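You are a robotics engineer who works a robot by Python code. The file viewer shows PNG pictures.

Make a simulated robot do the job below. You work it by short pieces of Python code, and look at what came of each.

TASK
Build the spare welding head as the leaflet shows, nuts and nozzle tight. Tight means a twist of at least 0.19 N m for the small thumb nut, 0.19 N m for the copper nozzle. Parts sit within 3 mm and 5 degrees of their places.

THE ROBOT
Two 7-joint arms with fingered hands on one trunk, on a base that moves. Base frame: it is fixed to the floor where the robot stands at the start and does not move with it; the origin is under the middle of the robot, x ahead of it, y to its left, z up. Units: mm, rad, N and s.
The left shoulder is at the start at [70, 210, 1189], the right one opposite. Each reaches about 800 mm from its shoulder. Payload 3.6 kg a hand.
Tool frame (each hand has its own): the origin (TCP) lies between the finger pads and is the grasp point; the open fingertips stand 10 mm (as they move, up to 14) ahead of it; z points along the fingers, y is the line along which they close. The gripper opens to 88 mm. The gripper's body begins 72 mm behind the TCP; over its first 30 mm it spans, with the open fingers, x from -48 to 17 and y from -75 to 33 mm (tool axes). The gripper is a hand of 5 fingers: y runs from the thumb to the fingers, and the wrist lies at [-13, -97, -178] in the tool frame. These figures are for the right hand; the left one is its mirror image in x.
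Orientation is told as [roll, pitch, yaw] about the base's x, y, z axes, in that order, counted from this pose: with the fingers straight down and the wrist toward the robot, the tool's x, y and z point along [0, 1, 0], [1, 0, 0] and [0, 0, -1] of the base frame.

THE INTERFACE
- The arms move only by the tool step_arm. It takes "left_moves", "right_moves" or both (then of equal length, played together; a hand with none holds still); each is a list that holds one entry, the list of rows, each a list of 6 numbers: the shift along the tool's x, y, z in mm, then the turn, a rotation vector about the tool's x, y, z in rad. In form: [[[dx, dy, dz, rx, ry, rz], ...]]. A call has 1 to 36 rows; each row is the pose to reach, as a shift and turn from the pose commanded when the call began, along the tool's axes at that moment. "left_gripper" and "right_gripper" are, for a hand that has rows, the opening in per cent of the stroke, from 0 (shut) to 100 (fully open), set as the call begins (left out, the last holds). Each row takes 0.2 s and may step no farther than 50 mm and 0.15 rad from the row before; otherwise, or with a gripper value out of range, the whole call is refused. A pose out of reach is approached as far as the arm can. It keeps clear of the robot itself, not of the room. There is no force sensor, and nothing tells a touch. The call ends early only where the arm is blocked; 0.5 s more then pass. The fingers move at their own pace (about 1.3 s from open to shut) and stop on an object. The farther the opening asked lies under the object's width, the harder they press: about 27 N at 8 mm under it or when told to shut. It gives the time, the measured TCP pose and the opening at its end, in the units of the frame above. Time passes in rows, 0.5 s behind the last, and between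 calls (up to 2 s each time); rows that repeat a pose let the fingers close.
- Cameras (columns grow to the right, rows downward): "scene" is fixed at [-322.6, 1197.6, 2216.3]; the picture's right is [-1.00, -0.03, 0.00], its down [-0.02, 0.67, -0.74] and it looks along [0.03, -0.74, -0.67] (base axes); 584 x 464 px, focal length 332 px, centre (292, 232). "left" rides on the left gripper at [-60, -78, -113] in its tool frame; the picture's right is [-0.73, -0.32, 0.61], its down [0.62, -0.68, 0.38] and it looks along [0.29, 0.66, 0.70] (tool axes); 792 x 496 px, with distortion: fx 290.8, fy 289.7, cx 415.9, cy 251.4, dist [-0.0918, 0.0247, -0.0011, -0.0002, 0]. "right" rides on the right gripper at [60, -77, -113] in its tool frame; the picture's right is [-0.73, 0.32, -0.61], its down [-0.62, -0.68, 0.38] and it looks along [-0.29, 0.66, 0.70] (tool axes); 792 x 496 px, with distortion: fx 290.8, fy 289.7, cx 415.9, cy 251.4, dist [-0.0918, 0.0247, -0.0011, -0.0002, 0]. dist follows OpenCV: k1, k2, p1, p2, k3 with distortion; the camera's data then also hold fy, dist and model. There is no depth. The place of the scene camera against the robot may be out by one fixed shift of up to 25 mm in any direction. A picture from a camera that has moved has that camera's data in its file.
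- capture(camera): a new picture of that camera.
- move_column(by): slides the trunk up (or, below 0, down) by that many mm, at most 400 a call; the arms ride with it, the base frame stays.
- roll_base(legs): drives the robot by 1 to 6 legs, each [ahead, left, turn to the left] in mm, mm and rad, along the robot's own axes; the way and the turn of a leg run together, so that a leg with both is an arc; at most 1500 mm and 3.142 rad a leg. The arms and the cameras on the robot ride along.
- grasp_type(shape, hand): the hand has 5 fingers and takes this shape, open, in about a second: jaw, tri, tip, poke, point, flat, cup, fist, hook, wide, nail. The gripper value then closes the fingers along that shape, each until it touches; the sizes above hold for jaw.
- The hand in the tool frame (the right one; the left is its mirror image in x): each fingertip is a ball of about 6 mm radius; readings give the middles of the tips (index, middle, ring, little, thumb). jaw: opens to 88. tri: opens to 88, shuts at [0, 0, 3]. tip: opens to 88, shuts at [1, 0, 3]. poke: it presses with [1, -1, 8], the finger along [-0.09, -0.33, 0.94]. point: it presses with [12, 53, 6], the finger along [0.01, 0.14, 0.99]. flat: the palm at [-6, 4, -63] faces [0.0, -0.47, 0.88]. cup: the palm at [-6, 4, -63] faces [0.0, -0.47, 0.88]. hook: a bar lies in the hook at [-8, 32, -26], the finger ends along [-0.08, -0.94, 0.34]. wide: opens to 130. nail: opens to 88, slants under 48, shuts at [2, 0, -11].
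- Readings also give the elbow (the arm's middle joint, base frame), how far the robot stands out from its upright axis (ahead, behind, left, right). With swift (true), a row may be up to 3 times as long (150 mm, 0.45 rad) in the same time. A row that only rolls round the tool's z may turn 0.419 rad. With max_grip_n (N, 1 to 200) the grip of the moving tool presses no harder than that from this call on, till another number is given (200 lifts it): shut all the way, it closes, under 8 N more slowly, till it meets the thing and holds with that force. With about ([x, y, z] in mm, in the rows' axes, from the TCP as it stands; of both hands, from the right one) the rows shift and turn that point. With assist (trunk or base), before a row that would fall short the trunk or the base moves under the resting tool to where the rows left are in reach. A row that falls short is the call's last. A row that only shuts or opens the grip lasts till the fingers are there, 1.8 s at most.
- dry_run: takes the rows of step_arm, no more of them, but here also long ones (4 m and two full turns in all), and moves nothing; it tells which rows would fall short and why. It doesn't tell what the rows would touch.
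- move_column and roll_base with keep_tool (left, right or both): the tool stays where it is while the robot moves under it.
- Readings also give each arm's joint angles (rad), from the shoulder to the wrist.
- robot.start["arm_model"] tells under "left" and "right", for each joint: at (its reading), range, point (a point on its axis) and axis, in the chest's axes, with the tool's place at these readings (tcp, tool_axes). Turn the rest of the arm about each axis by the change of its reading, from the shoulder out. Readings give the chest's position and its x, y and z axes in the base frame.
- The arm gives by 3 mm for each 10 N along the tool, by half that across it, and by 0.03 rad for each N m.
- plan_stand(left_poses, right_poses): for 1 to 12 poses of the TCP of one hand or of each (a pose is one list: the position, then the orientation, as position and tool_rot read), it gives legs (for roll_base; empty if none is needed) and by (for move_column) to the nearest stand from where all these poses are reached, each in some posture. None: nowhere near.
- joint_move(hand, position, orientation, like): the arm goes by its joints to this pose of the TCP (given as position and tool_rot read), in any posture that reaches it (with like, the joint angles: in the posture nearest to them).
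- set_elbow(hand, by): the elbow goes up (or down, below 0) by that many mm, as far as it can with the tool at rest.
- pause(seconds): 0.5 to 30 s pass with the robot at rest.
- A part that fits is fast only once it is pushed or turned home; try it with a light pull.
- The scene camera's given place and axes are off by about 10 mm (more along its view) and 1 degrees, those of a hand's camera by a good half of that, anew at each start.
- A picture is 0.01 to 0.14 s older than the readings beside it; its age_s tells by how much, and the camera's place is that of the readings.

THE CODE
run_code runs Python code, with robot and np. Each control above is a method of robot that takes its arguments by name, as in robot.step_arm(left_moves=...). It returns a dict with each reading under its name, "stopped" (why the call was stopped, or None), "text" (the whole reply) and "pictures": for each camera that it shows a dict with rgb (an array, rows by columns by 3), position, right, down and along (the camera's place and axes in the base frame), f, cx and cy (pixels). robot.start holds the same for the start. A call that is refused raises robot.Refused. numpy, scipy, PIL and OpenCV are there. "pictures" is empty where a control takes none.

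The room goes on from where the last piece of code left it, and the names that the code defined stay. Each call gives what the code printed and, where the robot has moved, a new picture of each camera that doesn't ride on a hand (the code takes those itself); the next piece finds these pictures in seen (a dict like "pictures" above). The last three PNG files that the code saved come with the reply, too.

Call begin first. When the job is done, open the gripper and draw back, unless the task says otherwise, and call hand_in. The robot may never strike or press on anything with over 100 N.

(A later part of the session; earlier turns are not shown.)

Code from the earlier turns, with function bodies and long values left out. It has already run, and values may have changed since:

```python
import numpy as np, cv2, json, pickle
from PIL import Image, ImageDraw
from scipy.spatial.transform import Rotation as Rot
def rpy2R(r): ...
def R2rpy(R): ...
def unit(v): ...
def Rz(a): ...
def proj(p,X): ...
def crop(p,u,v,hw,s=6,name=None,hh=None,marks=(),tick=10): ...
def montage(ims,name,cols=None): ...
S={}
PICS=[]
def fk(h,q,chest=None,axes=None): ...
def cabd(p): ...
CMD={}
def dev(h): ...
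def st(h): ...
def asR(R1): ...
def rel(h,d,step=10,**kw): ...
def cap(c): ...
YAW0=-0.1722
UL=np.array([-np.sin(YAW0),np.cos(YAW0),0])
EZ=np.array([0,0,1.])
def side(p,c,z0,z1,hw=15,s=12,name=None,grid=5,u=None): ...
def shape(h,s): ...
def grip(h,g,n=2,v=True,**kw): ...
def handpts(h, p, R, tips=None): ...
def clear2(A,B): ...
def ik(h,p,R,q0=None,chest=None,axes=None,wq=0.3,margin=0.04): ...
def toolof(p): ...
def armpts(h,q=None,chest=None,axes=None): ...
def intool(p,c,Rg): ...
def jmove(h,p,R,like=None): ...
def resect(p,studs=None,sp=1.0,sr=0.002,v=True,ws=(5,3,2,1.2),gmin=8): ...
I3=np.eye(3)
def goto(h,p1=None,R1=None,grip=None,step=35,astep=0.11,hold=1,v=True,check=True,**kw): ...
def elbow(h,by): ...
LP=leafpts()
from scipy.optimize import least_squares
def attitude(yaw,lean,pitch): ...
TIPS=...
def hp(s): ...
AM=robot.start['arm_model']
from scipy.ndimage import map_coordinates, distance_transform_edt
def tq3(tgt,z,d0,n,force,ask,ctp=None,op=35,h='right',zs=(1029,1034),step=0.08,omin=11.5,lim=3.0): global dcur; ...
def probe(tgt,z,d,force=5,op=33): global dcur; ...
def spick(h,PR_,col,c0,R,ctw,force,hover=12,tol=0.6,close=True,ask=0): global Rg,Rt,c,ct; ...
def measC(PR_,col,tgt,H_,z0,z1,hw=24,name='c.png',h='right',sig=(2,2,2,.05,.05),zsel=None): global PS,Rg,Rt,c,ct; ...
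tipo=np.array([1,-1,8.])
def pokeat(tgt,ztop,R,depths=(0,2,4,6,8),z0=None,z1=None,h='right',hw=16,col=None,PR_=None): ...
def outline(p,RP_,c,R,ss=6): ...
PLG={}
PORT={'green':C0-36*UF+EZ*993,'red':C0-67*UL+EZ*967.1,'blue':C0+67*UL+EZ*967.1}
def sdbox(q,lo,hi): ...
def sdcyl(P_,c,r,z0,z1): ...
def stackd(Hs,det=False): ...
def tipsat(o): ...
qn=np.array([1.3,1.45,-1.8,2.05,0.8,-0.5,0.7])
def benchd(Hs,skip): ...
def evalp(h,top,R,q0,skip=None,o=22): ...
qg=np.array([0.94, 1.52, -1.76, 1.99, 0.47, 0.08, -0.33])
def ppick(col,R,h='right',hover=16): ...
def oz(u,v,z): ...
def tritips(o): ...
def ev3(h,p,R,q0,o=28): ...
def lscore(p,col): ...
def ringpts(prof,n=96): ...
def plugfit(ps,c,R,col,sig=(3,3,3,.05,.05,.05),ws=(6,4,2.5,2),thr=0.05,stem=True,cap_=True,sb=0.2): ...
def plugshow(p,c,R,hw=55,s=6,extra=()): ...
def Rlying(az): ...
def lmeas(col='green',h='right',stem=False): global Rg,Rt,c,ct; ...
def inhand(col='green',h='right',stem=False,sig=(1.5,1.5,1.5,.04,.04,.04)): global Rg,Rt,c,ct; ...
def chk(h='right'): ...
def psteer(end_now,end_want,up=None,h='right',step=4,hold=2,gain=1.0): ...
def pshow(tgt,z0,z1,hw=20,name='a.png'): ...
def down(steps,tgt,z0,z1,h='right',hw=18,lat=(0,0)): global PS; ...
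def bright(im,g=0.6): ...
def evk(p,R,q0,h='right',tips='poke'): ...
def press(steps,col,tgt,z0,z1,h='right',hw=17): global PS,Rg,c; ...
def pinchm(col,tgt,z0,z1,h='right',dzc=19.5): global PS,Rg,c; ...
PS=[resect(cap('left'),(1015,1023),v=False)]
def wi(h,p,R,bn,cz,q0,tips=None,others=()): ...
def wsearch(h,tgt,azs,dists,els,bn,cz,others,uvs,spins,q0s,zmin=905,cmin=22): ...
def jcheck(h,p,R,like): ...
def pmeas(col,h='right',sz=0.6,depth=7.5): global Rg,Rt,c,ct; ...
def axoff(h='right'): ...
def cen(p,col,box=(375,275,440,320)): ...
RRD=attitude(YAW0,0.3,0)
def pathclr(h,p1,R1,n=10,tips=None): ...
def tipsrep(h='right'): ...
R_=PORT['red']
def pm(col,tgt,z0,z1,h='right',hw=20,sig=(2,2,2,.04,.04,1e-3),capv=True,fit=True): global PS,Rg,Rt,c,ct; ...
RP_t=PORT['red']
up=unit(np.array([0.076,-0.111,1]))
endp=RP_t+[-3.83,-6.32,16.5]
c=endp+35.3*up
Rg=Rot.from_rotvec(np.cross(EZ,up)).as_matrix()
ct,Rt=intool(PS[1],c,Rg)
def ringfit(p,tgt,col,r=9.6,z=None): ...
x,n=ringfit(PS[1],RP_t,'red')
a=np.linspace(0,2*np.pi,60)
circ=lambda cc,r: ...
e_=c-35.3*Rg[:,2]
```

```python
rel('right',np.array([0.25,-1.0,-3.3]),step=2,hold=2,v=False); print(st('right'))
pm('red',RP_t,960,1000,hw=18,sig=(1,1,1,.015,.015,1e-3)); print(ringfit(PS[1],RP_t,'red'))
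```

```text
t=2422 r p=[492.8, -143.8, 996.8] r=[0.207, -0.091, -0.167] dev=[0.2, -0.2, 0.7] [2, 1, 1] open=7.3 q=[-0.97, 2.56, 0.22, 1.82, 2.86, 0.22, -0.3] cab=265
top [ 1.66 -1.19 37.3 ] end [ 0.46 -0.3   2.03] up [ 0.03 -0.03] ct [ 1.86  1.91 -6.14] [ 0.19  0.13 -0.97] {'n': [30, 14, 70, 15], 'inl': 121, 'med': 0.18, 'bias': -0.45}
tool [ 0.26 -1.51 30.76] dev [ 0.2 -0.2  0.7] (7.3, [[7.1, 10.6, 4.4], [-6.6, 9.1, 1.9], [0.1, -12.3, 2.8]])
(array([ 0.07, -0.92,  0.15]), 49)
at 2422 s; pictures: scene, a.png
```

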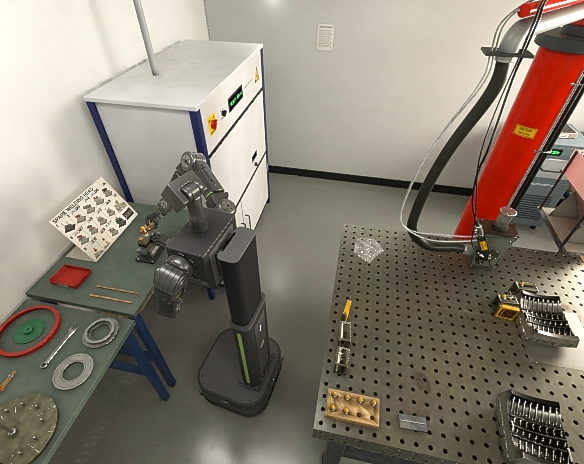

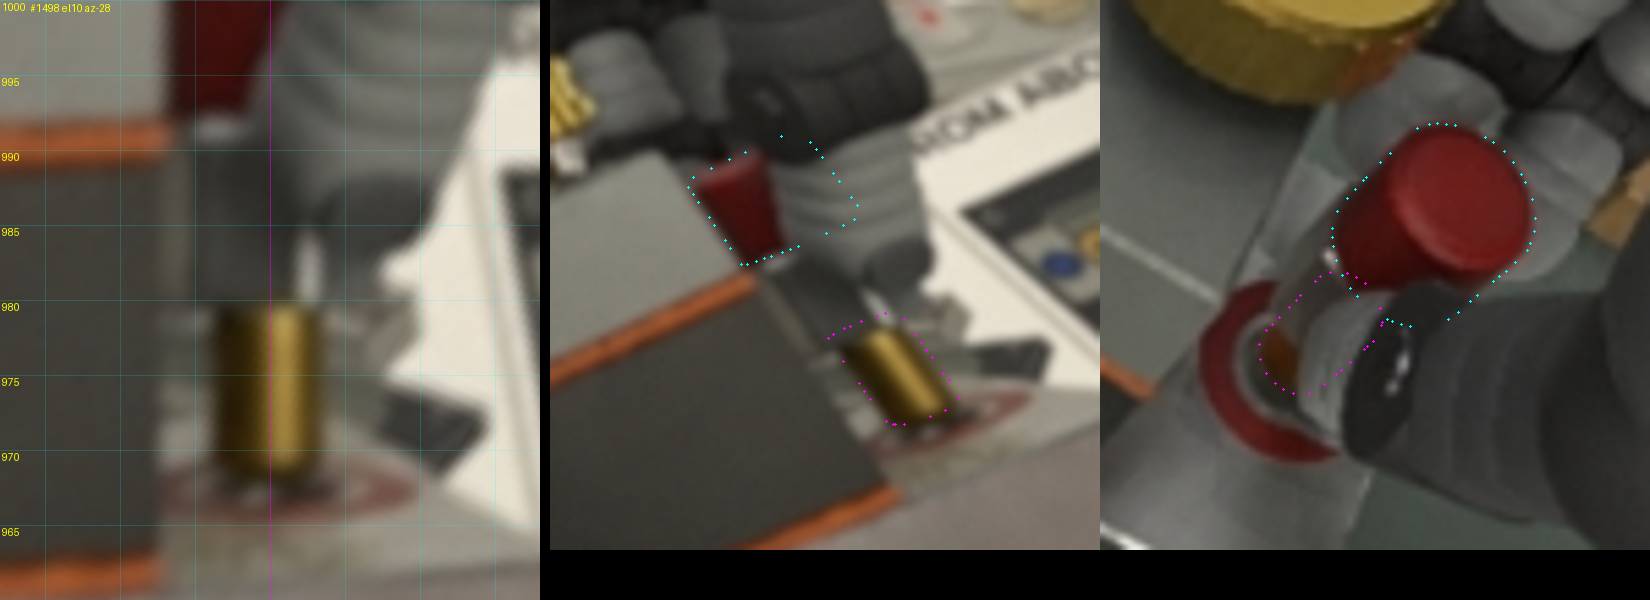

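```python
def down(steps,tgt,z0,z1,h='right',hw=16,lat=(0,0)):
    global PS
    o='left' if h=='right' else 'right'; A=[];B=[]
    for d in steps:
        rel(h,np.r_[lat,-d],step=2,hold=1,v=False); lat=(0,0); PS=[resect(cap(k),(1015,1023),v=False) for k in (o,h)]
        print(d,'tool',(toolof(PS[1])[0]-tgt).round(1),'dev',dev(h)[0].round(1),tipsrep(h))
        A.append(bright(side(PS[0],tgt,z0,z1,hw=hw,s=13),.8)); B.append(bright(crop(PS[1],398 if h=='right' else 434,308,42,s=5),.8))
    montage(A+B,'a.png',cols=len(A))
down([1.5,1.5],RP_t,960,998,lat=(-0.25,-0.4))
```

```text
1.5 tool [ 0.4 -1.7 29.3] dev [ 1.2  1.4 -0. ] (7.3, [[7.1, 10.6, 4.4], [-6.6, 9.1, 1.9], [0.1, -12.3, 2.8]])
1.5 tool [-0.1 -1.8 27.6] dev [-0.2  1.4  0.8] (7.0, [[7.0, 8.4, 4.3], [-6.6, 9.1, 1.9], [-0.1, -9.3, 2.7]])
at 2423 s; pictures: scene, a.png
```

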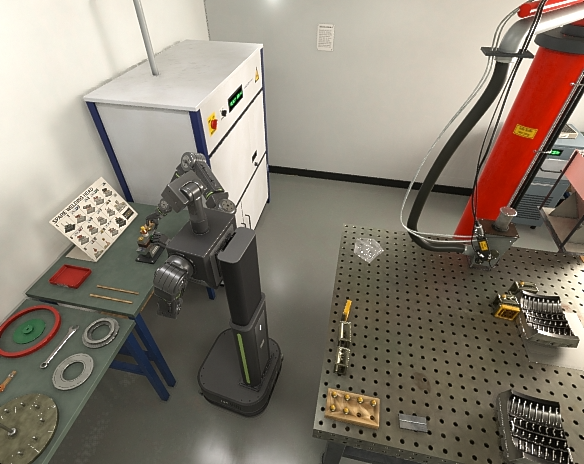

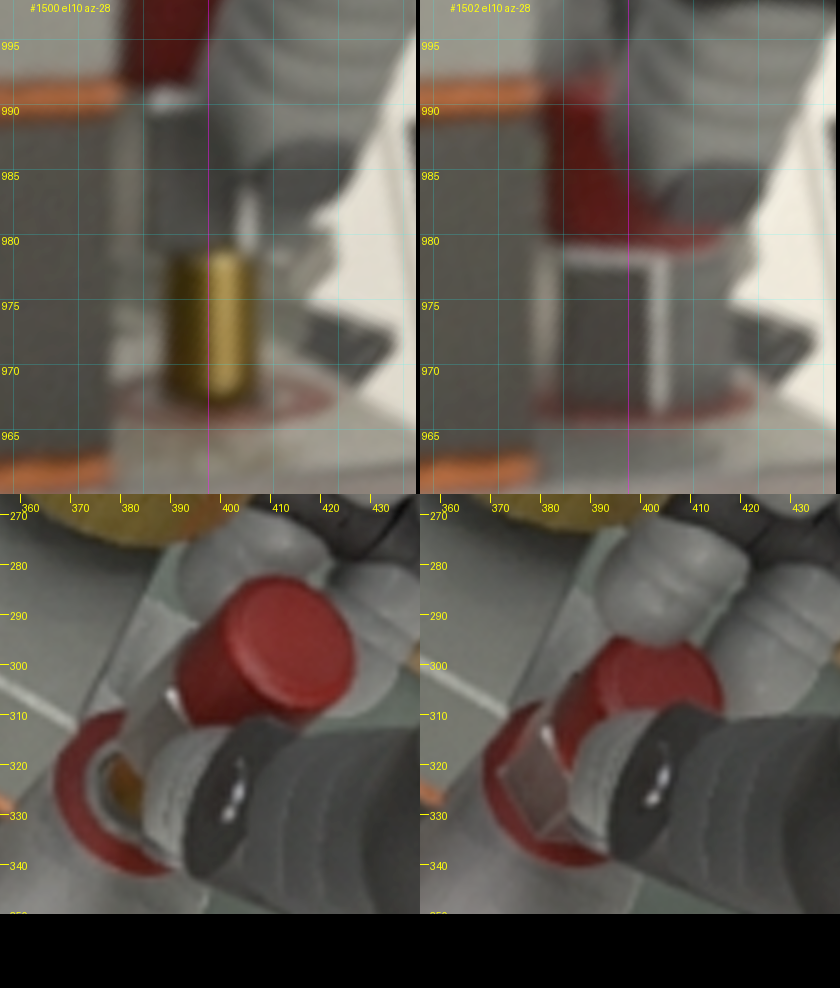

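```python
rel('right',EZ*15,step=4,hold=0,v=False,grip=12); rel('right',EZ*25-UL*25,step=10,hold=1,v=False); print(st('right'))
PLACED=['green','red']
PS=[resect(cap(k),(1015,1023),v=False) for k in ('left','right')]
c,Rg,info=plugfit(PS,RP_t+EZ*24.3,I3,'red',sig=(1,1,2,.02,.02,1e-3),stem=False); print(c-RP_t,Rg[:,2],info)
montage([bright(side(PS[0],RP_t,958,1000,hw=18,s=14),.8),bright(side(PS[1],RP_t,950,1010,hw=18,s=10),.8)],'a.png')
RPR=attitude(YAW0,0.25,-0.2); pT=RP_t+EZ*60-UL*35
for like in ([-1.0,2.3,0.5,1.7,1.2,-0.3,1.2],[1.37,1.15,-1.63,1.64,1.46,-0.63,0.48]):
    q1=jcheck('right',pT,RPR,like); print('  at press',ik('right',RP_t+EZ*26,RPR,q0=q1,margin=0.1))
print(AM['right']['range'])
```

```text
t=2425 r p=[487.7, -168.7, 1033.7] r=[0.207, -0.091, -0.168] dev=[-0.4, -0.0, 0.6] [2, 1, 0] open=9.2 q=[-0.85, 2.51, 0.17, 1.82, 2.75, 0.11, -0.21] cab=254
[ 0.5  -0.89 24.34] [ 0.01 -0.01  1.  ] {'n': [57, 67], 'inl': 111, 'med': 0.28, 'bias': -0.5}
e 0.0 [-1.03  2.16  0.51  1.84  0.5  -0.25  1.75] cab 120 arm-stack 104 hand-stack -1 low 1001 leaf 272 range [ 467. -176. 1013.] [ 486. -138. 1030.]
  at press (array([-1.05,  2.4 ,  0.34,  1.86, -0.2 , -0.35,  2.64]), 0.005222824615174599)
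e 0.0 [ 1.31  1.2  -1.56  1.84  0.96 -0.57  0.92] cab 62 arm-stack 114 hand-stack 34 low 990 leaf 272 range [ 329. -353. 1002.] [ 486. -176. 1103.]
  at press (array([ 1.2 ,  1.13, -1.53,  1.86,  0.74, -0.59,  1.12]), 0.0005719635309898914)
[[-1.15192, 2.96706], [-0.40143, 2.56563], [-2.56563, 2.56563], [0.03491, 2.51327], [-2.86234, 2.86234], [-1.41372, 1.41372], [-3.00197, 3.00197]]
at 2425 s; pictures: scene, a.png
```

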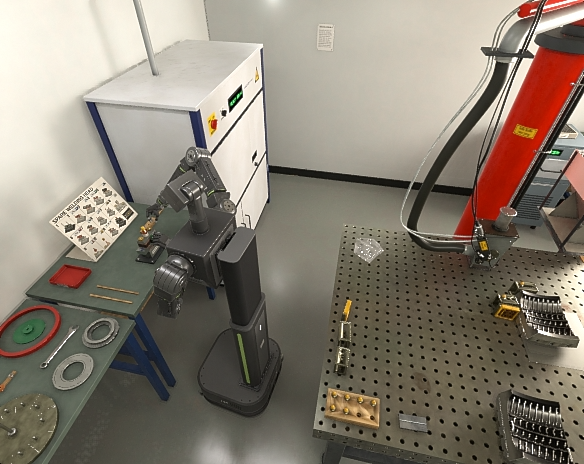

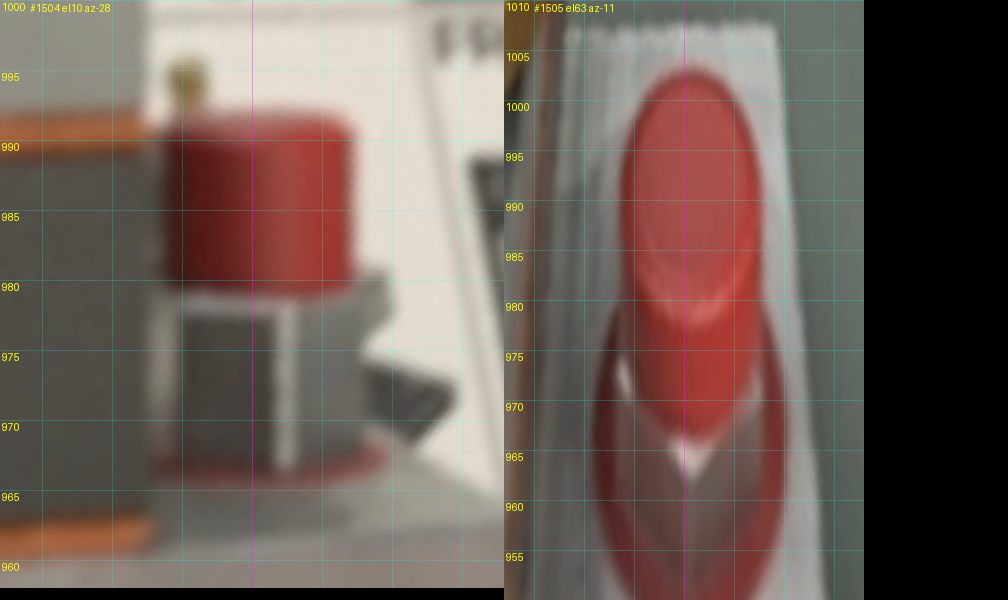

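```python
rel('right',-UL*20+EZ*5,step=10,hold=0,v=False); shape('right','poke')
elbow('right',-50); print(st('right')); chk()
for z in (32,24): print(stackd(handpts('right',RP_t+EZ*z-RPR@tipo,RPR,tips=TIPS['poke']),True))
goto('right',RP_t+EZ*50-UL*15-RPR@tipo,RPR,step=12,hold=0); chk()
goto('right',RP_t+EZ*34+[0,-0.7,0]-RPR@tipo,RPR,step=6,hold=2)
PS=[resect(cap(k),(1015,1023),v=False) for k in ('left','right')]
t,Rr=toolof(PS[1]); print('index',t+Rr@np.array(S['right_fingertips'][0])-RP_t,S['right_fingertips'][0])
montage([bright(side(PS[0],RP_t,960,1020,hw=20,s=11),.8),bright(crop(PS[1],398,308,50,s=6),.8)],'a.png')
```

```text
right cmd-meas [ 0.07 -0.07  0.66] [-2.53  0.32 -1.31] rms 0.44048990114382425
t=2428 r p=[485.0, -188.3, 1037.5] r=[0.207, -0.091, -0.166] dev=[-0.1, 0.1, -0.7] [3, 0, 1] open=0.1 q=[-0.84, 2.45, 0.17, 1.78, 2.71, 0.05, -0.22] cab=241 [160.2, -214.0, 1412.3] None
t=2428 r p=[485.0, -188.3, 1037.5] r=[0.207, -0.091, -0.166] dev=[-0.1, 0.1, -0.7] [3, 0, 1] open=0.1 q=[-0.84, 2.45, 0.17, 1.78, 2.71, 0.05, -0.22] cab=241
  arm-stack 128 cab 170
(np.float64(6.2), 'red', 0)
(np.float64(-1.8), 'red', 0)
t=2430 r p=[488.8, -159.2, 1023.7] r=[0.259, -0.191, -0.222] dev=[0.1, -0.3, -0.9] [5, 2, 1] open=0.1 q=[-0.89, 2.48, 0.17, 1.88, 2.68, 0.31, -0.14] cab=246
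  arm-stack 103 cab 175
t=2431 r p=[490.5, -144.1, 1008.5] r=[0.259, -0.191, -0.222] dev=[-0.8, 0.7, -0.1] [5, 2, 1] open=0.1 q=[-0.95, 2.52, 0.19, 1.89, 2.71, 0.38, -0.14] cab=254
index [ 0.58 -0.51 39.89] [2.3, 1.1, 2.7]
at 2431 s; pictures: scene, a.png
```

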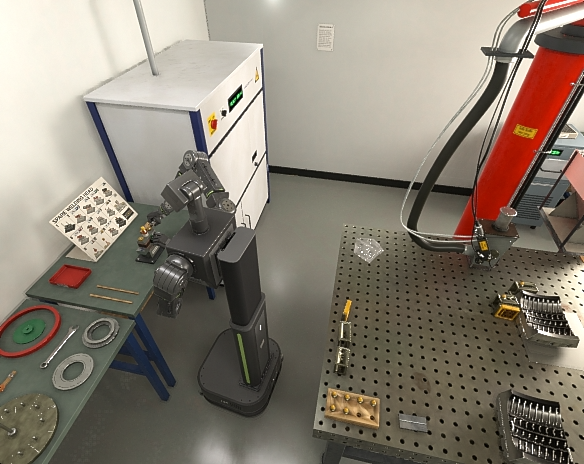

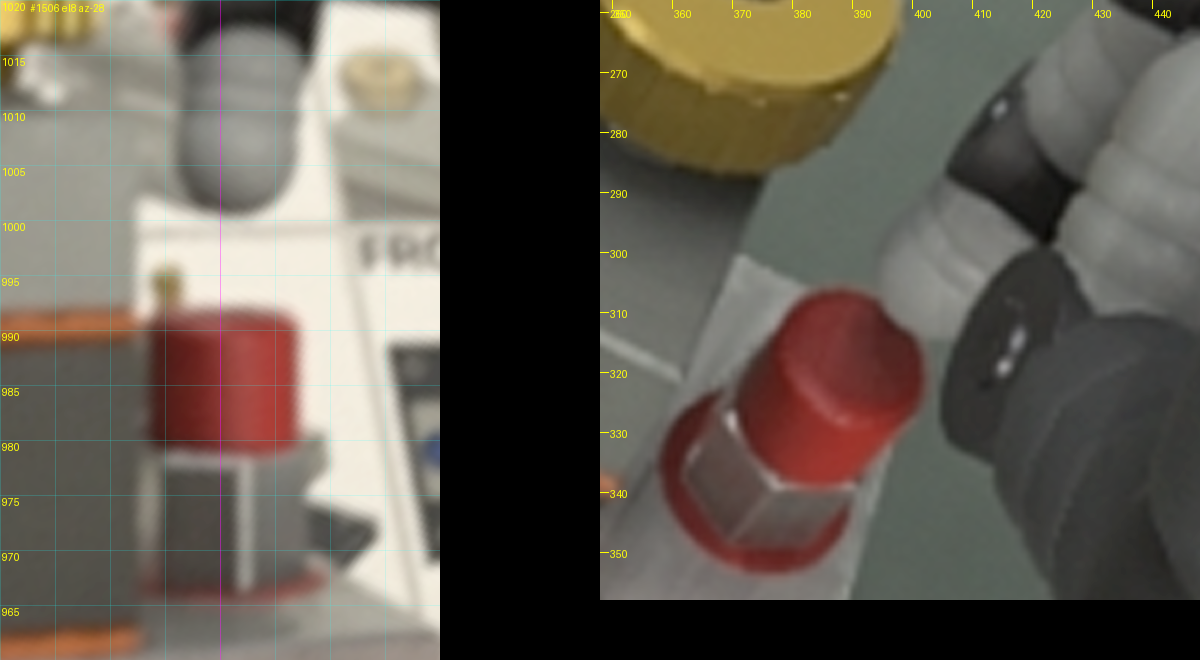

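```python
c=RP_t+[0.4,-0.8,24.3]; Rg=I3.copy()
press([(0.3,0.6,-8.5),(0,0,-2),(0,0,-2),(0,0,-2),(0,0,-1.5)],'red',RP_t,960,1010); print(st('right'))
rel('right',EZ*18,step=6,hold=1,v=False)
PS=[resect(cap(k),(1015,1023),v=False) for k in ('left','right')]
c,Rg,info=plugfit(PS,RP_t+EZ*24.3,I3,'red',sig=(1,1,2,.02,.02,1e-3),stem=False); print('after',c-RP_t,Rg[:,2],info)
```

```text
(0.3, 0.6, -8.5) top [ 1.2 -1.3 24. ] [ 0.07 -0.04] 93 dev [0.7 0.8 0.8] [2.3, 1.1, 2.7]
(0, 0, -2) top [ 1.2 -1.2 24.1] [ 0.07 -0.04] 99 dev [-1.  -0.8  1.4] [2.3, 1.1, 2.7]
(0, 0, -2) top [ 0.8 -1.  24. ] [ 0.05 -0.02] 104 dev [ 0.9 -0.7  3.2] [1.9, -0.4, 2.0]
(0, 0, -2) top [ 0.9 -1.  23.9] [ 0.06 -0.01] 95 dev [ 1.1 -0.8  4.7] [1.9, -0.4, 2.0]
(0, 0, -1.5) top [ 0.8 -1.  24. ] [ 0.06 -0.01] 103 dev [1.5 0.2 5.8] [1.9, -0.3, 3.0]
t=2434 r p=[493.1, -144.0, 998.4] r=[0.258, -0.2, -0.221] dev=[1.5, 0.2, 5.8] [2, -7, 2] open=0.1 q=[-0.99, 2.52, 0.2, 1.87, 2.69, 0.39, -0.13] cab=253
after [ 0.71 -1.24 24.13] [ 0.03 -0.02  1.  ] {'n': [54, 77], 'inl': 116, 'med': 0.22, 'bias': -0.45}
at 2436 s; pictures: scene, a.png
```

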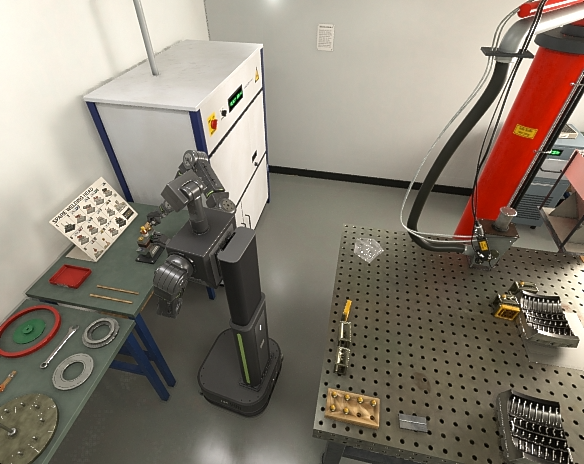

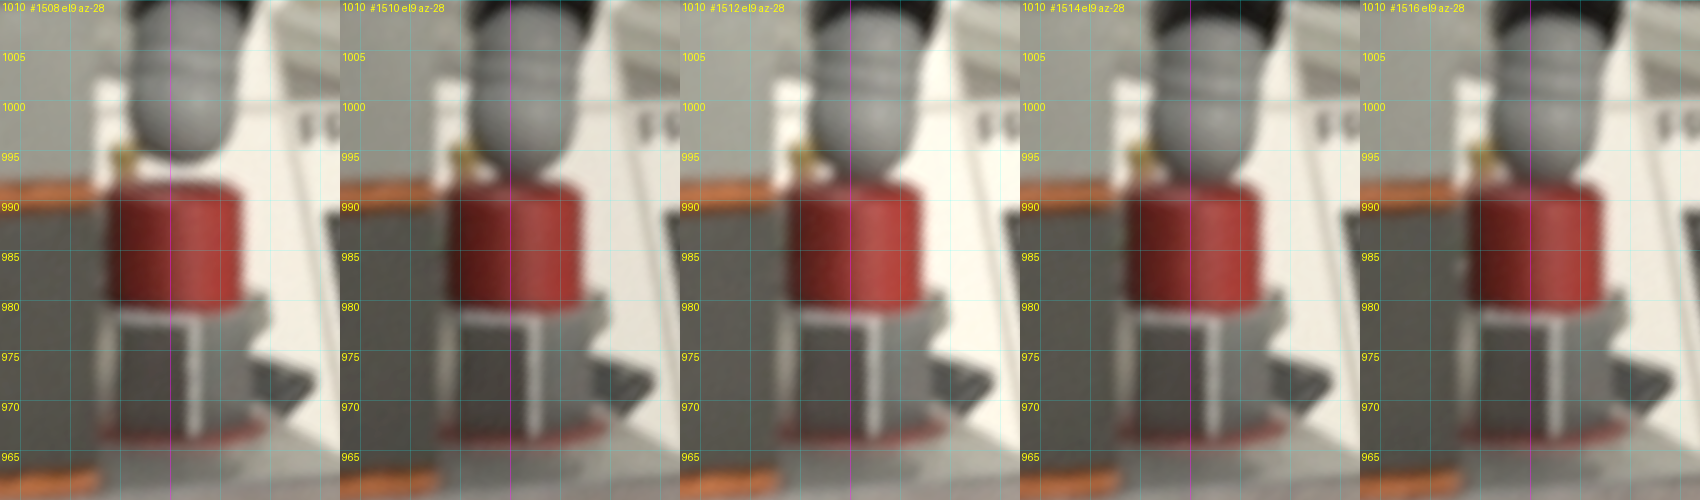

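```python
rel('right',EZ*22-UL*35,step=12,hold=0,v=False); shape('right','tip'); grip('right',23/0.88,n=2,max_grip_n=20)
RT2_=attitude(YAW0,0.28,0); PC=np.array([0.0,-1.0,2.4]); capc=RP_t+[0.3,-0.8,18.0]
goto('right',capc-RT2_@PC+EZ*35-UL*10,RT2_,step=12,hold=0); goto('right',capc-RT2_@PC+EZ*14,RT2_,step=8,hold=2)
c=RP_t+[0.4,-0.8,24.2]; Rg=I3.copy(); e=pinchm('red',RP_t,960,1020,dzc=18)
rel('right',e*[0.8,0.8,1],step=4,hold=2,v=False); e=pinchm('red',RP_t,960,1010,dzc=18)
if np.linalg.norm(e[:2])>0.9: rel('right',e*0.8,step=4,hold=2,v=False); e=pinchm('red',RP_t,960,1010,dzc=18)
```

```text
open 21.0 [[0.5, 17.4, 2.4], [-7.9, -2.4, -38.7], [-21.5, -5.9, -46.2], [-31.3, -7.6, -52.3], [-0.5, -17.8, 2.8]] dev [-0.2 -0.8 -0.7]
t=2441 r p=[491.3, -154.0, 1022.2] r=[0.283, 0.001, -0.168] dev=[-0.5, -1.2, -0.2] [3, 0, 4] open=21.0 q=[-0.92, 2.5, 0.24, 1.75, 2.65, -0.01, -0.06] cab=255
t=2442 r p=[493.8, -143.5, 1001.5] r=[0.285, 0.002, -0.168] dev=[0.3, -0.5, 0.1] [5, 1, 4] open=21.0 q=[-0.98, 2.53, 0.25, 1.75, 2.65, 0.05, -0.04] cab=258
top [ 0.4 -1.1 24.3] 83 e [  0.4   0.2 -15.8] tips [[17.4, -4.3, 32.1], [-16.6, 1.2, 33.3]] o 21.0 dev [ 0.3 -0.5  0.1]
top [ 0.4 -0.9 24.5] 98 e [ 0.3  0.2 -0.7] tips [[17.5, -4.2, 17.2], [-16.6, 1.3, 18.4]] o 21.0 dev [-0.7  0.2  1.1]
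at 2443 s; pictures: scene, a.png
```

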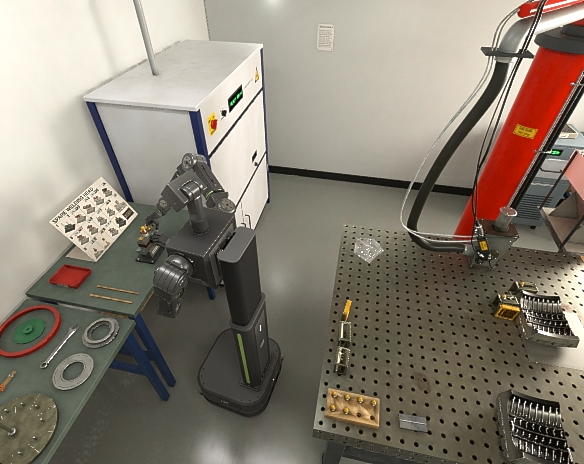

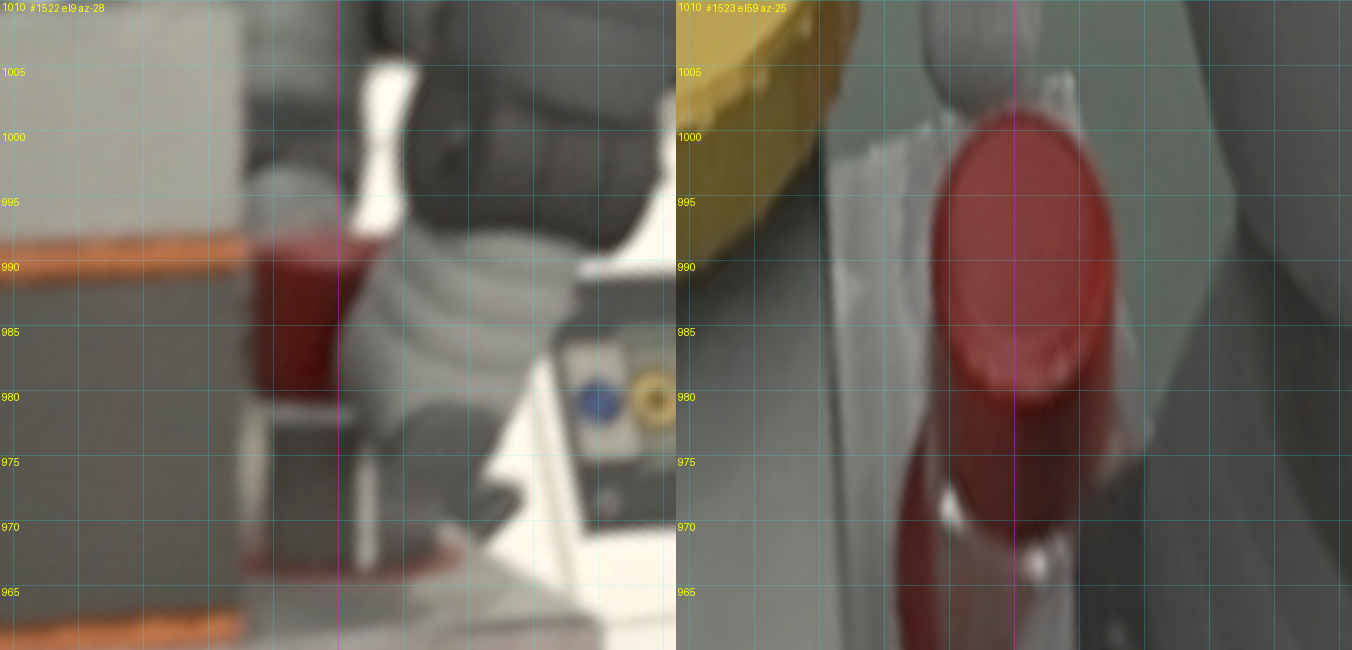

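```python
def pulltest(col,tgt,z0,z1,h='right',dzc=18):
    grip(h,9/0.88,n=3,max_grip_n=4); pinchm(col,tgt,z0,z1,h,dzc); ims=[bright(side(PS[0],tgt,z0,z1,hw=18,s=12),.8)]
    for d in (1.7,1.7):
        rel(h,EZ*d,step=2,hold=1,v=False); pinchm(col,tgt,z0,z1,h,dzc); ims.append(bright(side(PS[0],tgt,z0,z1,hw=18,s=12),.8))
    montage(ims,'a.png',cols=4)
pulltest('red',RP_t,960,1005)
```

```text
open 12.1 [[1.5, 9.9, 3.1], [-7.5, -2.7, -44.9], [-20.5, -6.4, -51.1], [-31.0, -6.8, -55.6], [-0.6, -13.7, 1.9]] dev [-0.7  0.5  0.8]
top [ 0.2 -0.9 24.6] 81 e [ 0.3  0.1 -0.3] tips [[10.9, -1.3, 18.3], [-12.7, 0.4, 18.9]] o 12.1 dev [-0.7  0.5  0.8]
top [ 0.2 -0.9 24.6] 79 e [ 0.2  0.2 -0.5] tips [[11.1, -1.3, 18.6], [-12.6, 0.3, 19.2]] o 12.1 dev [-0.4  0.3 -0.6]
top [ 0.2 -0.9 24.7] 83 e [-0.1  0.1 -1. ] tips [[11.4, -1.3, 19.1], [-11.4, 0.8, 20.3]] o 12.0 dev [ 0.2 -0.2 -1.3]
at 2446 s; pictures: scene, a.png
```

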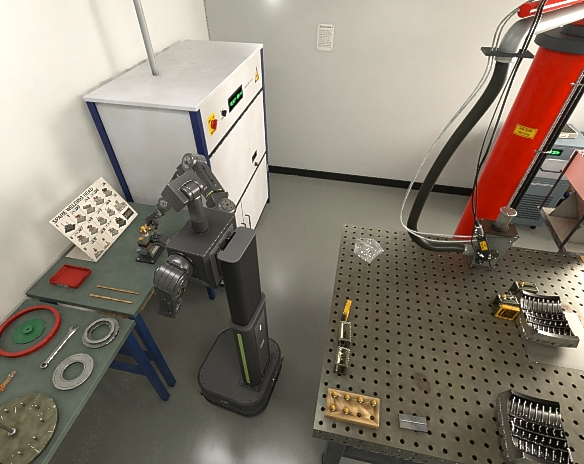

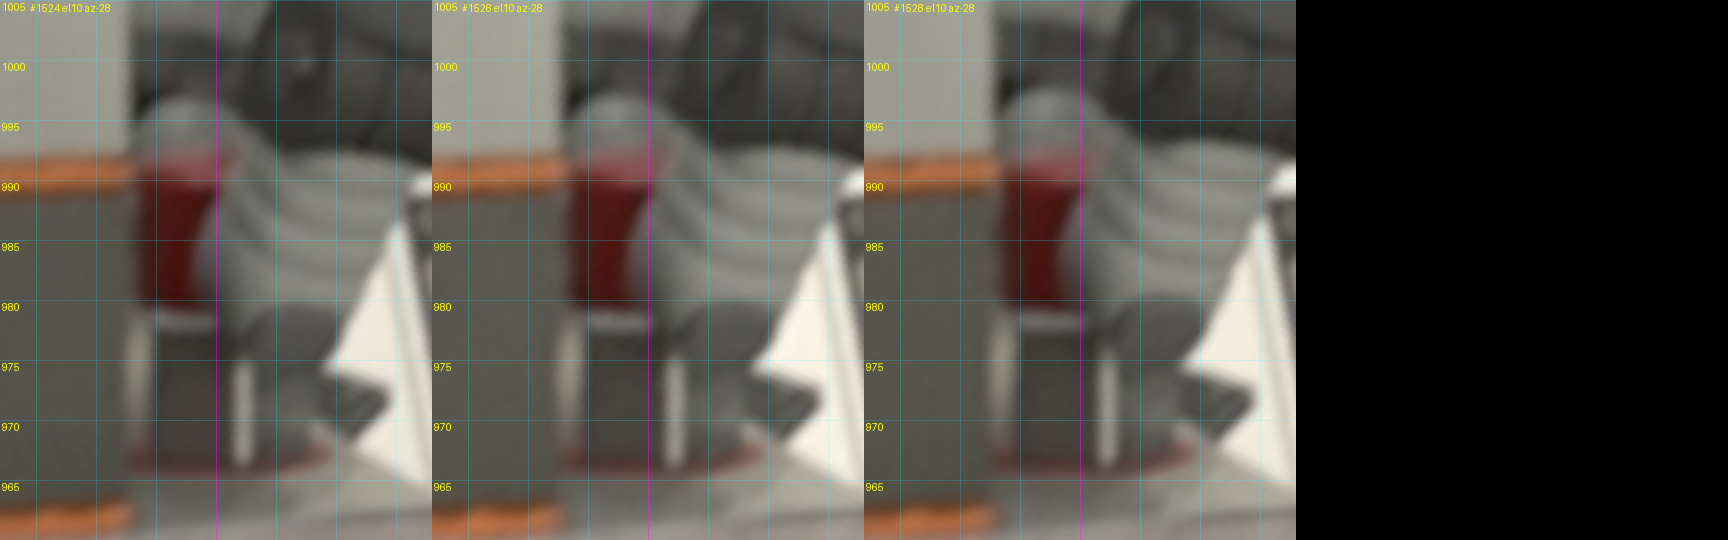

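```python
rel('right',EZ*2.2,step=2,hold=1,v=False); pinchm('red',RP_t,960,1005,dzc=18); ims=[bright(side(PS[0],RP_t,960,1005,hw=18,s=12),.8)]
grip('right',22/0.88,n=2,max_grip_n=20); rel('right',EZ*20,step=6,hold=0,v=False); rel('right',EZ*20-UL*40,step=12,hold=1,v=False)
PS=[resect(cap(k),(1015,1023),v=False) for k in ('left','right')]
c,Rg,info=plugfit(PS,RP_t+EZ*24.3,I3,'red',sig=(1,1,2,.02,.02,1e-3),stem=False); print('after',c-RP_t,Rg[:,2],info); ims.append(bright(side(PS[0],RP_t,960,1005,hw=18,s=12),.8)); montage(ims,'a.png')
```

```text
top [ 0.3 -0.9 24.6] 77 e [-0.1  0.4 -3.2] tips [[11.4, -1.5, 21.2], [-11.9, 0.4, 22.0]] o 12.2 dev [-0.5 -0.6 -1.6]
open 22.8 [[-0.1, 17.2, 3.2], [-7.0, -3.1, -40.8], [-20.2, -5.7, -47.1], [-29.8, -7.0, -52.1], [-1.1, -18.1, 3.4]] dev [ 0.1  0.2 -0.5]
after [ 0.36 -0.59 24.36] [ 0.01 -0.02  1.  ] {'n': [65, 61], 'inl': 119, 'med': 0.29, 'bias': -0.54}
at 2451 s; pictures: scene, a.png
```

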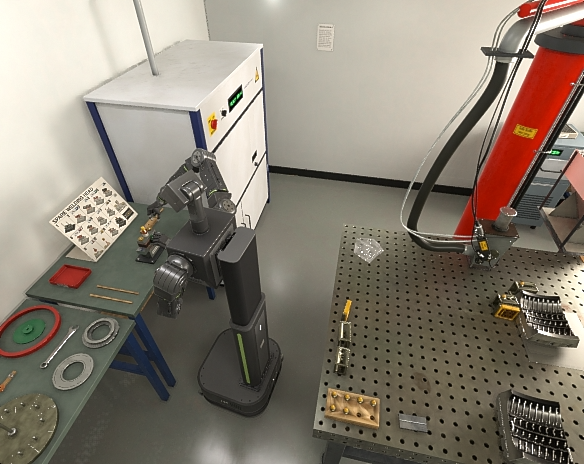

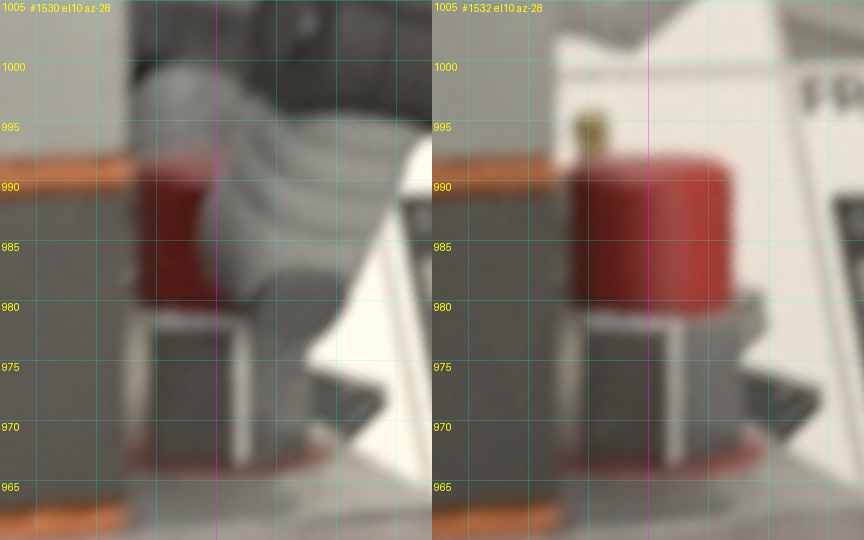

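```python
BP_t=PORT['blue']; RBP=attitude(YAW0+np.pi,0.22,0); rng=np.random.default_rng(0)
lo,hi=np.array(AM['right']['range']).T
def multi(h,p,R,bn,cz,n=25,tips=None,others=()):
    lo,hi=np.array(AM[h]['range']).T; out=[]
    for k in range(n):
        d,H,A=wi(h,p,R,bn,cz,lo+(hi-lo)*rng.uniform(0.1,0.9,7),tips,others)
        if d['e']<0.5: d['m']=round(float(np.minimum(np.array(d['q'])-lo,hi-np.array(d['q'])).min()),2); out.append(d)
    return sorted(out,key=lambda d:-d['m'])
for bn,cz in (((58,266,0),1390),((105,266,0),1390),((105,330,0),1390),((105,200,0),1390)):
    print(bn,cz)
    for d in multi('right',BP_t+EZ*28,RBP,bn,cz,tips=tritips(10))[:4]: print('   ',d)
```

```text
(58, 266, 0) 1390
(105, 266, 0) 1390
(105, 330, 0) 1390
    {'e': 0.0, 'q': [1.55, -0.28, 2.36, 1.33, 0.73, 1.24, -0.38], 'st': 1, 'cab': 492, 'z': 984, 'm': 0.12}
    {'e': 0.0, 'q': [1.53, -0.3, 2.31, 1.33, -2.36, -1.26, 2.74], 'st': 1, 'cab': 492, 'z': 984, 'm': 0.1}
    {'e': 0.0, 'q': [1.53, -0.3, 2.31, 1.33, 0.78, 1.26, -0.4], 'st': 1, 'cab': 492, 'z': 984, 'm': 0.1}
    {'e': 0.0, 'q': [1.53, -0.3, 2.31, 1.33, 0.78, 1.26, -0.4], 'st': 1, 'cab': 492, 'z': 984, 'm': 0.1}
(105, 200, 0) 1390
    {'e': 0.0, 'q': [1.59, 0.4, -2.42, 1.37, -0.87, 1.31, 0.87], 'st': 1, 'cab': 321, 'z': 984, 'm': 0.1}
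    {'e': 0.0, 'q': [1.59, 0.4, -2.42, 1.37, 2.27, -1.31, -2.27], 'st': 1, 'cab': 321, 'z': 984, 'm': 0.1}
    {'e': 0.0, 'q': [1.59, 0.4, -2.42, 1.37, -0.87, 1.31, 0.87], 'st': 1, 'cab': 321, 'z': 984, 'm': 0.1}
    {'e': 0.0, 'q': [1.59, 0.4, -2.42, 1.37, -0.87, 1.31, 0.87], 'st': 1, 'cab': 321, 'z': 984, 'm': 0.1}
at 2451 s; pictures: none, as the robot has not moved
```

```python
def wim(h,p,R,bn,cz,q0,tips=None,others=(),margin=0.1):
    bs=np.array(S['robot x, y, heading']); ch=np.array(S['chest position']); R=asR(R); p=np.array(p,float)
    Q=Rz(bn[2]-bs[2]); o0=np.r_[bs[:2],ch[2]]; o1=np.r_[bn[:2],cz]
    q,e=ik(h,Q.T@(p-o1)+o0,Q.T@R,q0=np.array(q0),margin=margin); A=armpts(h,q); A=((A[0]-o0)@Q.T+o1,A[1]); H=handpts(h,p,R,tips=tips)
    d=dict(e=round(e,1),q=np.round(q,2).tolist(),H=round(stackd(H)),A=round(stackd(A)),cab=round(min(cabd(a)-r for a,r in zip(*A))),leaf=round(min(clear2(A,LP),clear2(H,LP))))
    if others: d['oth']=round(min(clear2(a,b) for a in (A,H) for b in others))
    return d,H,A
qf=[1.59,0.4,-2.42,1.37,-0.87,1.31,0.87]; qf2=[1.59,0.4,-2.42,1.37,2.27,-1.31,-2.27]
for bn in ((105,160,0),(105,120,0),(105,160,0.25),(105,120,0.25),(105,80,0.25),(60,120,0.25)):
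    print(bn,'place',wim('right',BP_t+EZ*28,RBP,bn,1390,qf,tritips(10),margin=0.2)[0])
    for dy in (0,-1.05):
        print('      pick',dy,wim('right',PLG['blue']-EZ*4,attitude(YAW0+dy,0.22,0),bn,1390,[1.0,1.0,-1.6,1.2,0.5,-0.5,1.4],tritips(26))[0])
```

```text
(105, 160, 0) place {'e': 17.2, 'q': [1.59, 0.38, -2.37, 1.46, -0.92, 1.21, 0.99], 'H': 1, 'A': 67, 'cab': 290, 'leaf': 218}
      pick 0 {'e': 0.0, 'q': [0.95, 1.11, -1.76, 1.34, 0.59, -0.18, 1.35], 'H': 52, 'A': 88, 'cab': 95, 'leaf': 88}
      pick -1.05 {'e': 0.0, 'q': [0.79, 0.96, -1.48, 1.47, 0.37, -1.12, 2.31], 'H': 17, 'A': 20, 'cab': 126, 'leaf': 102}
(105, 120, 0) place {'e': 14.7, 'q': [1.58, 0.27, -2.37, 1.4, -0.85, 1.21, 1.01], 'H': 1, 'A': 67, 'cab': 285, 'leaf': 218}
      pick 0 {'e': 0.0, 'q': [0.85, 1.09, -1.62, 1.44, 0.46, -0.31, 1.43], 'H': 52, 'A': 88, 'cab': 59, 'leaf': 88}
      pick -1.05 {'e': 0.0, 'q': [0.79, 0.9, -1.48, 1.51, 0.35, -1.22, 2.35], 'H': 17, 'A': 20, 'cab': 100, 'leaf': 102}
(105, 160, 0.25) place {'e': 5.0, 'q': [1.59, 0.74, -2.37, 1.63, -1.01, 1.21, 1.07], 'H': 1, 'A': 70, 'cab': 288, 'leaf': 218}
      pick 0 {'e': 0.0, 'q': [0.11, 1.38, -0.98, 1.46, 0.02, -0.14, 1.92], 'H': 52, 'A': 88, 'cab': 104, 'leaf': 88}
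      pick -1.05 {'e': 0.0, 'q': [0.71, 1.28, -1.58, 1.62, 0.39, -1.04, 2.58], 'H': 17, 'A': 20, 'cab': 136, 'leaf': 102}
(105, 120, 0.25) place {'e': 0.0, 'q': [1.58, 0.61, -2.37, 1.58, -0.92, 1.21, 1.09], 'H': 1, 'A': 72, 'cab': 287, 'leaf': 218}
      pick 0 {'e': 0.0, 'q': [0.43, 1.38, -1.35, 1.56, -0.11, -0.27, 2.1], 'H': 52, 'A': 88, 'cab': 72, 'leaf': 88}
      pick -1.05 {'e': 0.0, 'q': [0.71, 1.22, -1.56, 1.67, 0.38, -1.15, 2.61], 'H': 17, 'A': 20, 'cab': 108, 'leaf': 102}
(105, 80, 0.25) place {'e': 0.0, 'q': [1.58, 0.5, -2.37, 1.53, -0.85, 1.19, 1.12], 'H': 1, 'A': 72, 'cab': 284, 'leaf': 218}
      pick 0 {'e': 0.0, 'q': [0.55, 1.35, -1.46, 1.65, -0.06, -0.39, 2.07], 'H': 52, 'A': 88, 'cab': 40, 'leaf': 88}
      pick -1.05 {'e': 0.0, 'q': [0.71, 1.15, -1.54, 1.71, 0.37, -1.26, 2.62], 'H': 17, 'A': 20, 'cab': 83, 'leaf': 102}
(60, 120, 0.25) place {'e': 14.4, 'q': [1.58, 0.59, -2.37, 1.45, -0.89, 1.21, 1.01], 'H': 1, 'A': 67, 'cab': 288, 'leaf': 218}
      pick 0 {'e': 0.0, 'q': [0.58, 1.29, -1.41, 1.4, 0.29, -0.21, 1.71], 'H': 52, 'A': 88, 'cab': 82, 'leaf': 88}
      pick -1.05 {'e': 0.0, 'q': [0.75, 1.13, -1.52, 1.51, 0.44, -1.11, 2.48], 'H': 17, 'A': 20, 'cab': 119, 'leaf': 102}
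at 2451 s; pictures: none, as the robot has not moved
```

```python
for lean in (-0.3,-0.4,-0.5,-0.6):
    R=attitude(YAW0,lean,0); out=[]
    for ins in (0,3,6):
        p=BP_t+EZ*(35.3-7-ins)-R@[0,0,2.8]; Hs=handpts('right',p,R,tips=tritips(6)); keep=np.ones(len(Hs[1]),bool); keep[[0,7]]=False
        out.append(stackd((Hs[0][keep],Hs[1][keep]),True))
    print(lean,out)
RF=attitude(YAW0,-0.42,0)
for bn,cz in (((58,266,0),1390),((58,266,0),1290),((20,266,0),1290),((58,330,0),1290),((20,250,-0.3),1273),((58,300,0.2),1290)):
    print(bn,cz,'place',wim('right',BP_t+EZ*30,RF,bn,cz,qn,tritips(10),margin=0.15)[0])
    print('      pick',wim('right',PLG['blue']-EZ*4,attitude(YAW0+0.6,-0.42,0),bn,cz,qg,tritips(26))[0])
pl=cap('left'); t,Rr=np.array(S['right_position']),rpy2R(S['right_tool_rot']); Hs=handpts('right',t,Rr,tips=np.array(S['right_fingertips']))
im=Image.fromarray(pl['rgb']).crop((600,60,792,300)).resize((768,960),Image.BICUBIC); im=bright(im,.6); dr=ImageDraw.Draw(im)
for X,r in zip(*Hs):
    uv=proj(pl,X[None])[0]; rr=np.linalg.norm(proj(pl,(X+r*np.array(pl['down']))[None])[0]-uv)*4; u=(uv-[600,60]+0.5)*4
    if r<20: dr.ellipse([u[0]-rr,u[1]-rr,u[0]+rr,u[1]+rr],outline=(0,255,0))
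im.save('a.png')
```

```text
-0.3 [(np.float64(1.2), 'nutL', 21), (np.float64(0.2), 'nutL', 21), (np.float64(-0.7), 'nutL', 15)]
-0.4 [(np.float64(2.6), 'nutL', 21), (np.float64(1.0), 'nutL', 21), (np.float64(0.2), 'nutL', 21)]
-0.5 [(np.float64(4.5), 'nutL', 21), (np.float64(2.6), 'nutL', 21), (np.float64(1.4), 'nutL', 21)]
-0.6 [(np.float64(6.7), 'nutL', 21), (np.float64(4.8), 'nutL', 21), (np.float64(3.3), 'nutL', 21)]
(58, 266, 0) 1390 place {'e': 8.0, 'q': [1.6, 0.73, -2.42, 1.97, 0.52, -1.26, 1.77], 'H': 0, 'A': 71, 'cab': 283, 'leaf': 249}
      pick {'e': 0.0, 'q': [0.83, 0.99, -1.49, 0.95, 1.51, -0.14, -0.57], 'H': 12, 'A': 52, 'cab': 215, 'leaf': 97}
(58, 266, 0) 1290 place {'e': 19.0, 'q': [1.91, 0.86, -2.42, 2.15, 0.73, -1.26, 1.58], 'H': 0, 'A': 65, 'cab': 248, 'leaf': 249}
      pick {'e': 0.0, 'q': [1.11, 1.23, -1.66, 1.31, 1.16, -0.3, -0.14], 'H': 12, 'A': 52, 'cab': 174, 'leaf': 97}
(20, 266, 0) 1290 place {'e': 4.6, 'q': [1.9, 0.75, -2.42, 2.03, 0.77, -1.26, 1.59], 'H': 0, 'A': 73, 'cab': 270, 'leaf': 249}
      pick {'e': 0.0, 'q': [1.08, 1.1, -1.55, 1.12, 1.37, -0.35, -0.4], 'H': 12, 'A': 52, 'cab': 191, 'leaf': 97}
(58, 330, 0) 1290 place {'e': 6.5, 'q': [1.9, 1.07, -2.42, 2.16, 0.61, -1.26, 1.43], 'H': 0, 'A': 71, 'cab': 263, 'leaf': 249}
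      pick {'e': 0.0, 'q': [0.93, 1.19, -1.38, 1.04, 1.78, -0.36, -0.9], 'H': 12, 'A': 52, 'cab': 227, 'leaf': 97}
(20, 250, -0.3) 1273 place {'e': 0.0, 'q': [1.78, 0.33, -2.18, 1.78, 0.89, -1.26, 1.44], 'H': 0, 'A': 74, 'cab': 271, 'leaf': 249}
      pick {'e': 0.0, 'q': [1.16, 0.59, -1.41, 0.83, 1.34, -0.53, -0.61], 'H': 12, 'A': 52, 'cab': 208, 'leaf': 97}
(58, 300, 0.2) 1290 place {'e': 28.6, 'q': [1.91, 1.49, -2.42, 2.29, 0.5, -1.26, 1.31], 'H': 0, 'A': 54, 'cab': 222, 'leaf': 249}
      pick {'e': 0.0, 'q': [0.88, 1.5, -1.57, 1.29, 1.76, -0.14, -0.65], 'H': 12, 'A': 52, 'cab': 218, 'leaf': 97}
at 2451 s; pictures: a.png
```

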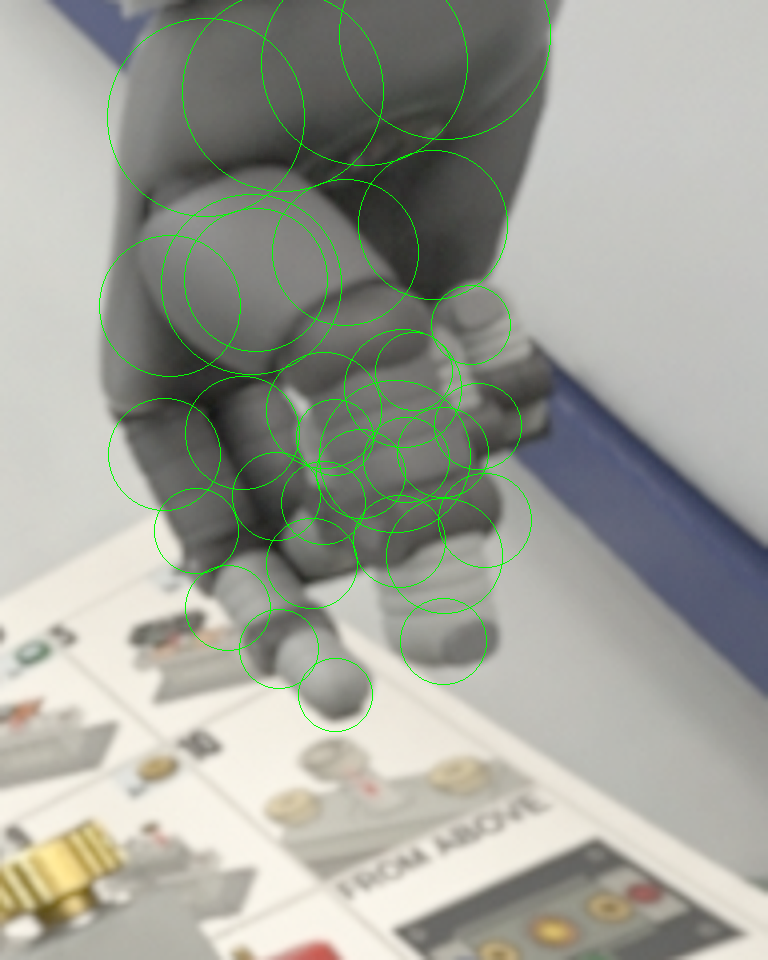

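```python
RFB=attitude(YAW0+0.6,-0.35,0); RFP=attitude(YAW0,-0.35,0)
qh,e=ik('right',PLG['blue']+[-30,-20,70],RFB,q0=np.array([1.16,0.59,-1.41,0.83,1.34,-0.53,-0.61]),margin=0.15); print(np.round(qh,2),e)
q0=np.array(S['right_joint angles']); print(q0,S['right_position'])
def jseg(qa,qb,h='right',n=11):
    o='left' if h=='right' else 'right'; Ho=handpts(o,*CMD[o]); Ao=armpts(o,np.array(S[o+'_joint angles'])); out=[]
    for s in np.linspace(0,1,n):
        q=qa+(qb-qa)*s; f=fk(h,q); p,R=f[0],f[1]; H=handpts(h,p,R); A=armpts(h,q)
        out.append([min(cabd(a)-r for X in (A,H) for a,r in zip(*X)),min(stackd(H),stackd(A)),min(clear2(a,b) for a in (H,A) for b in (Ho,Ao)),(H[0][:,2]-H[1]).min(),clear2(H,LP)])
    return np.array(out).min(0).round()
print(fk('right',q0)[0])
res=[]
for k in range(250):
    qm=np.array([rng.uniform(-0.6,0.8),1.57,0,rng.uniform(1.2,2.2),rng.uniform(1.2,2.4),rng.uniform(-0.8,0.2),rng.uniform(-0.8,0.4)]); qm[2]=rng.uniform(-1.0,0.2)-qm[0]
    a=jseg(q0,qm,n=6); b=jseg(qm,qh,n=6); m=np.minimum(a,b); res.append((min(m[0],m[1]*1.5,m[2]*1.5,(m[3]-915)*2),qm,m))
res.sort(key=lambda r:-r[0])
for r in res[:4]: print(r[0],np.round(r[1],2),r[2],fk('right',r[1])[0],R2rpy(fk('right',r[1])[1]))
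```

```text
[ 1.24  0.8  -1.37  1.1   1.39 -0.71 -0.55] 0.0003954689881676086
[-0.91  2.39  0.28  1.7   2.47 -0.12  0.02] [486.3, -183.6, 1031.2]
[ 485.5  -182.81 1032.41]
69.0 [-0.54  1.57  0.55  2.01  2.29 -0.05 -0.21] [ 77.  46. 136. 959. 157.] [ 450.51 -204.94 1250.56] [ 0.73 -0.75 -0.39]
69.0 [ 0.4   1.57 -0.78  1.91  2.02  0.04 -0.11] [ 77.  46. 136. 957. 157.] [ 418.79 -254.34 1071.6 ] [ 0.51 -0.51 -0.38]
69.0 [ 0.32  1.57 -0.32  2.14  2.02 -0.43  0.29] [ 77.  46. 130. 975. 157.] [ 402.17 -119.13 1182.02] [ 0.76 -0.29 -0.17]
69.0 [ 0.76  1.57 -0.75  1.87  2.07 -0.24 -0.72] [ 72.  46. 136. 975. 157.] [ 445.31 -277.73 1204.21] [-0.27 -0.71  0.33]
at 2451 s; pictures: none, as the robot has not moved
```

```python
qm=res[1][1]; pm_,Rm_=fk('right',qm)[:2]; print(jseg(q0,qm,n=15),jseg(qm,qh,n=15))
jmove('right',pm_,Rm_,like=qm); chk()
jmove('right',PLG['blue']+[-30,-20,70],RFB,like=qh); chk()
shape('right','tri'); grip('right',28/0.88,n=2)
```

```text
[  77.   46.  136. 1022.  265.] [ 77.  76. 180. 957. 157.]
right cmd-meas [-0.26  0.67  1.44] [-0.05 -5.45  1.43] rms 0.3542129298126101
t=2453 r p=[418.9, -255.2, 1070.2] r=[0.51, -0.503, -0.383] dev=[0.3, -0.7, -1.4] [0, 5, -1] open=22.8 q=[0.24, 1.58, -0.62, 1.91, 2.03, 0.04, -0.12] cab=144
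  arm-stack 224 cab 77
right cmd-meas [ 0.95 -0.03  0.46] [ 2.43 -3.64 -2.23] rms 0.3700940349530195
t=2455 r p=[578.8, -265.2, 985.1] r=[-0.348, 0.004, 0.431] dev=[-0.9, 0.0, -0.5] [-2, 4, 2] open=22.9 q=[1.19, 0.79, -1.28, 1.11, 1.34, -0.75, -0.56] cab=231
  arm-stack 107 cab 159
open 28.3 [[6.3, 20.9, 2.5], [-6.6, 19.6, 3.3], [-20.5, -5.8, -46.1], [-31.7, -7.1, -52.0], [-0.8, -20.7, 2.8]] dev [ 1.8 -1.1  0.1]
at 2459 s; pictures: scene
```

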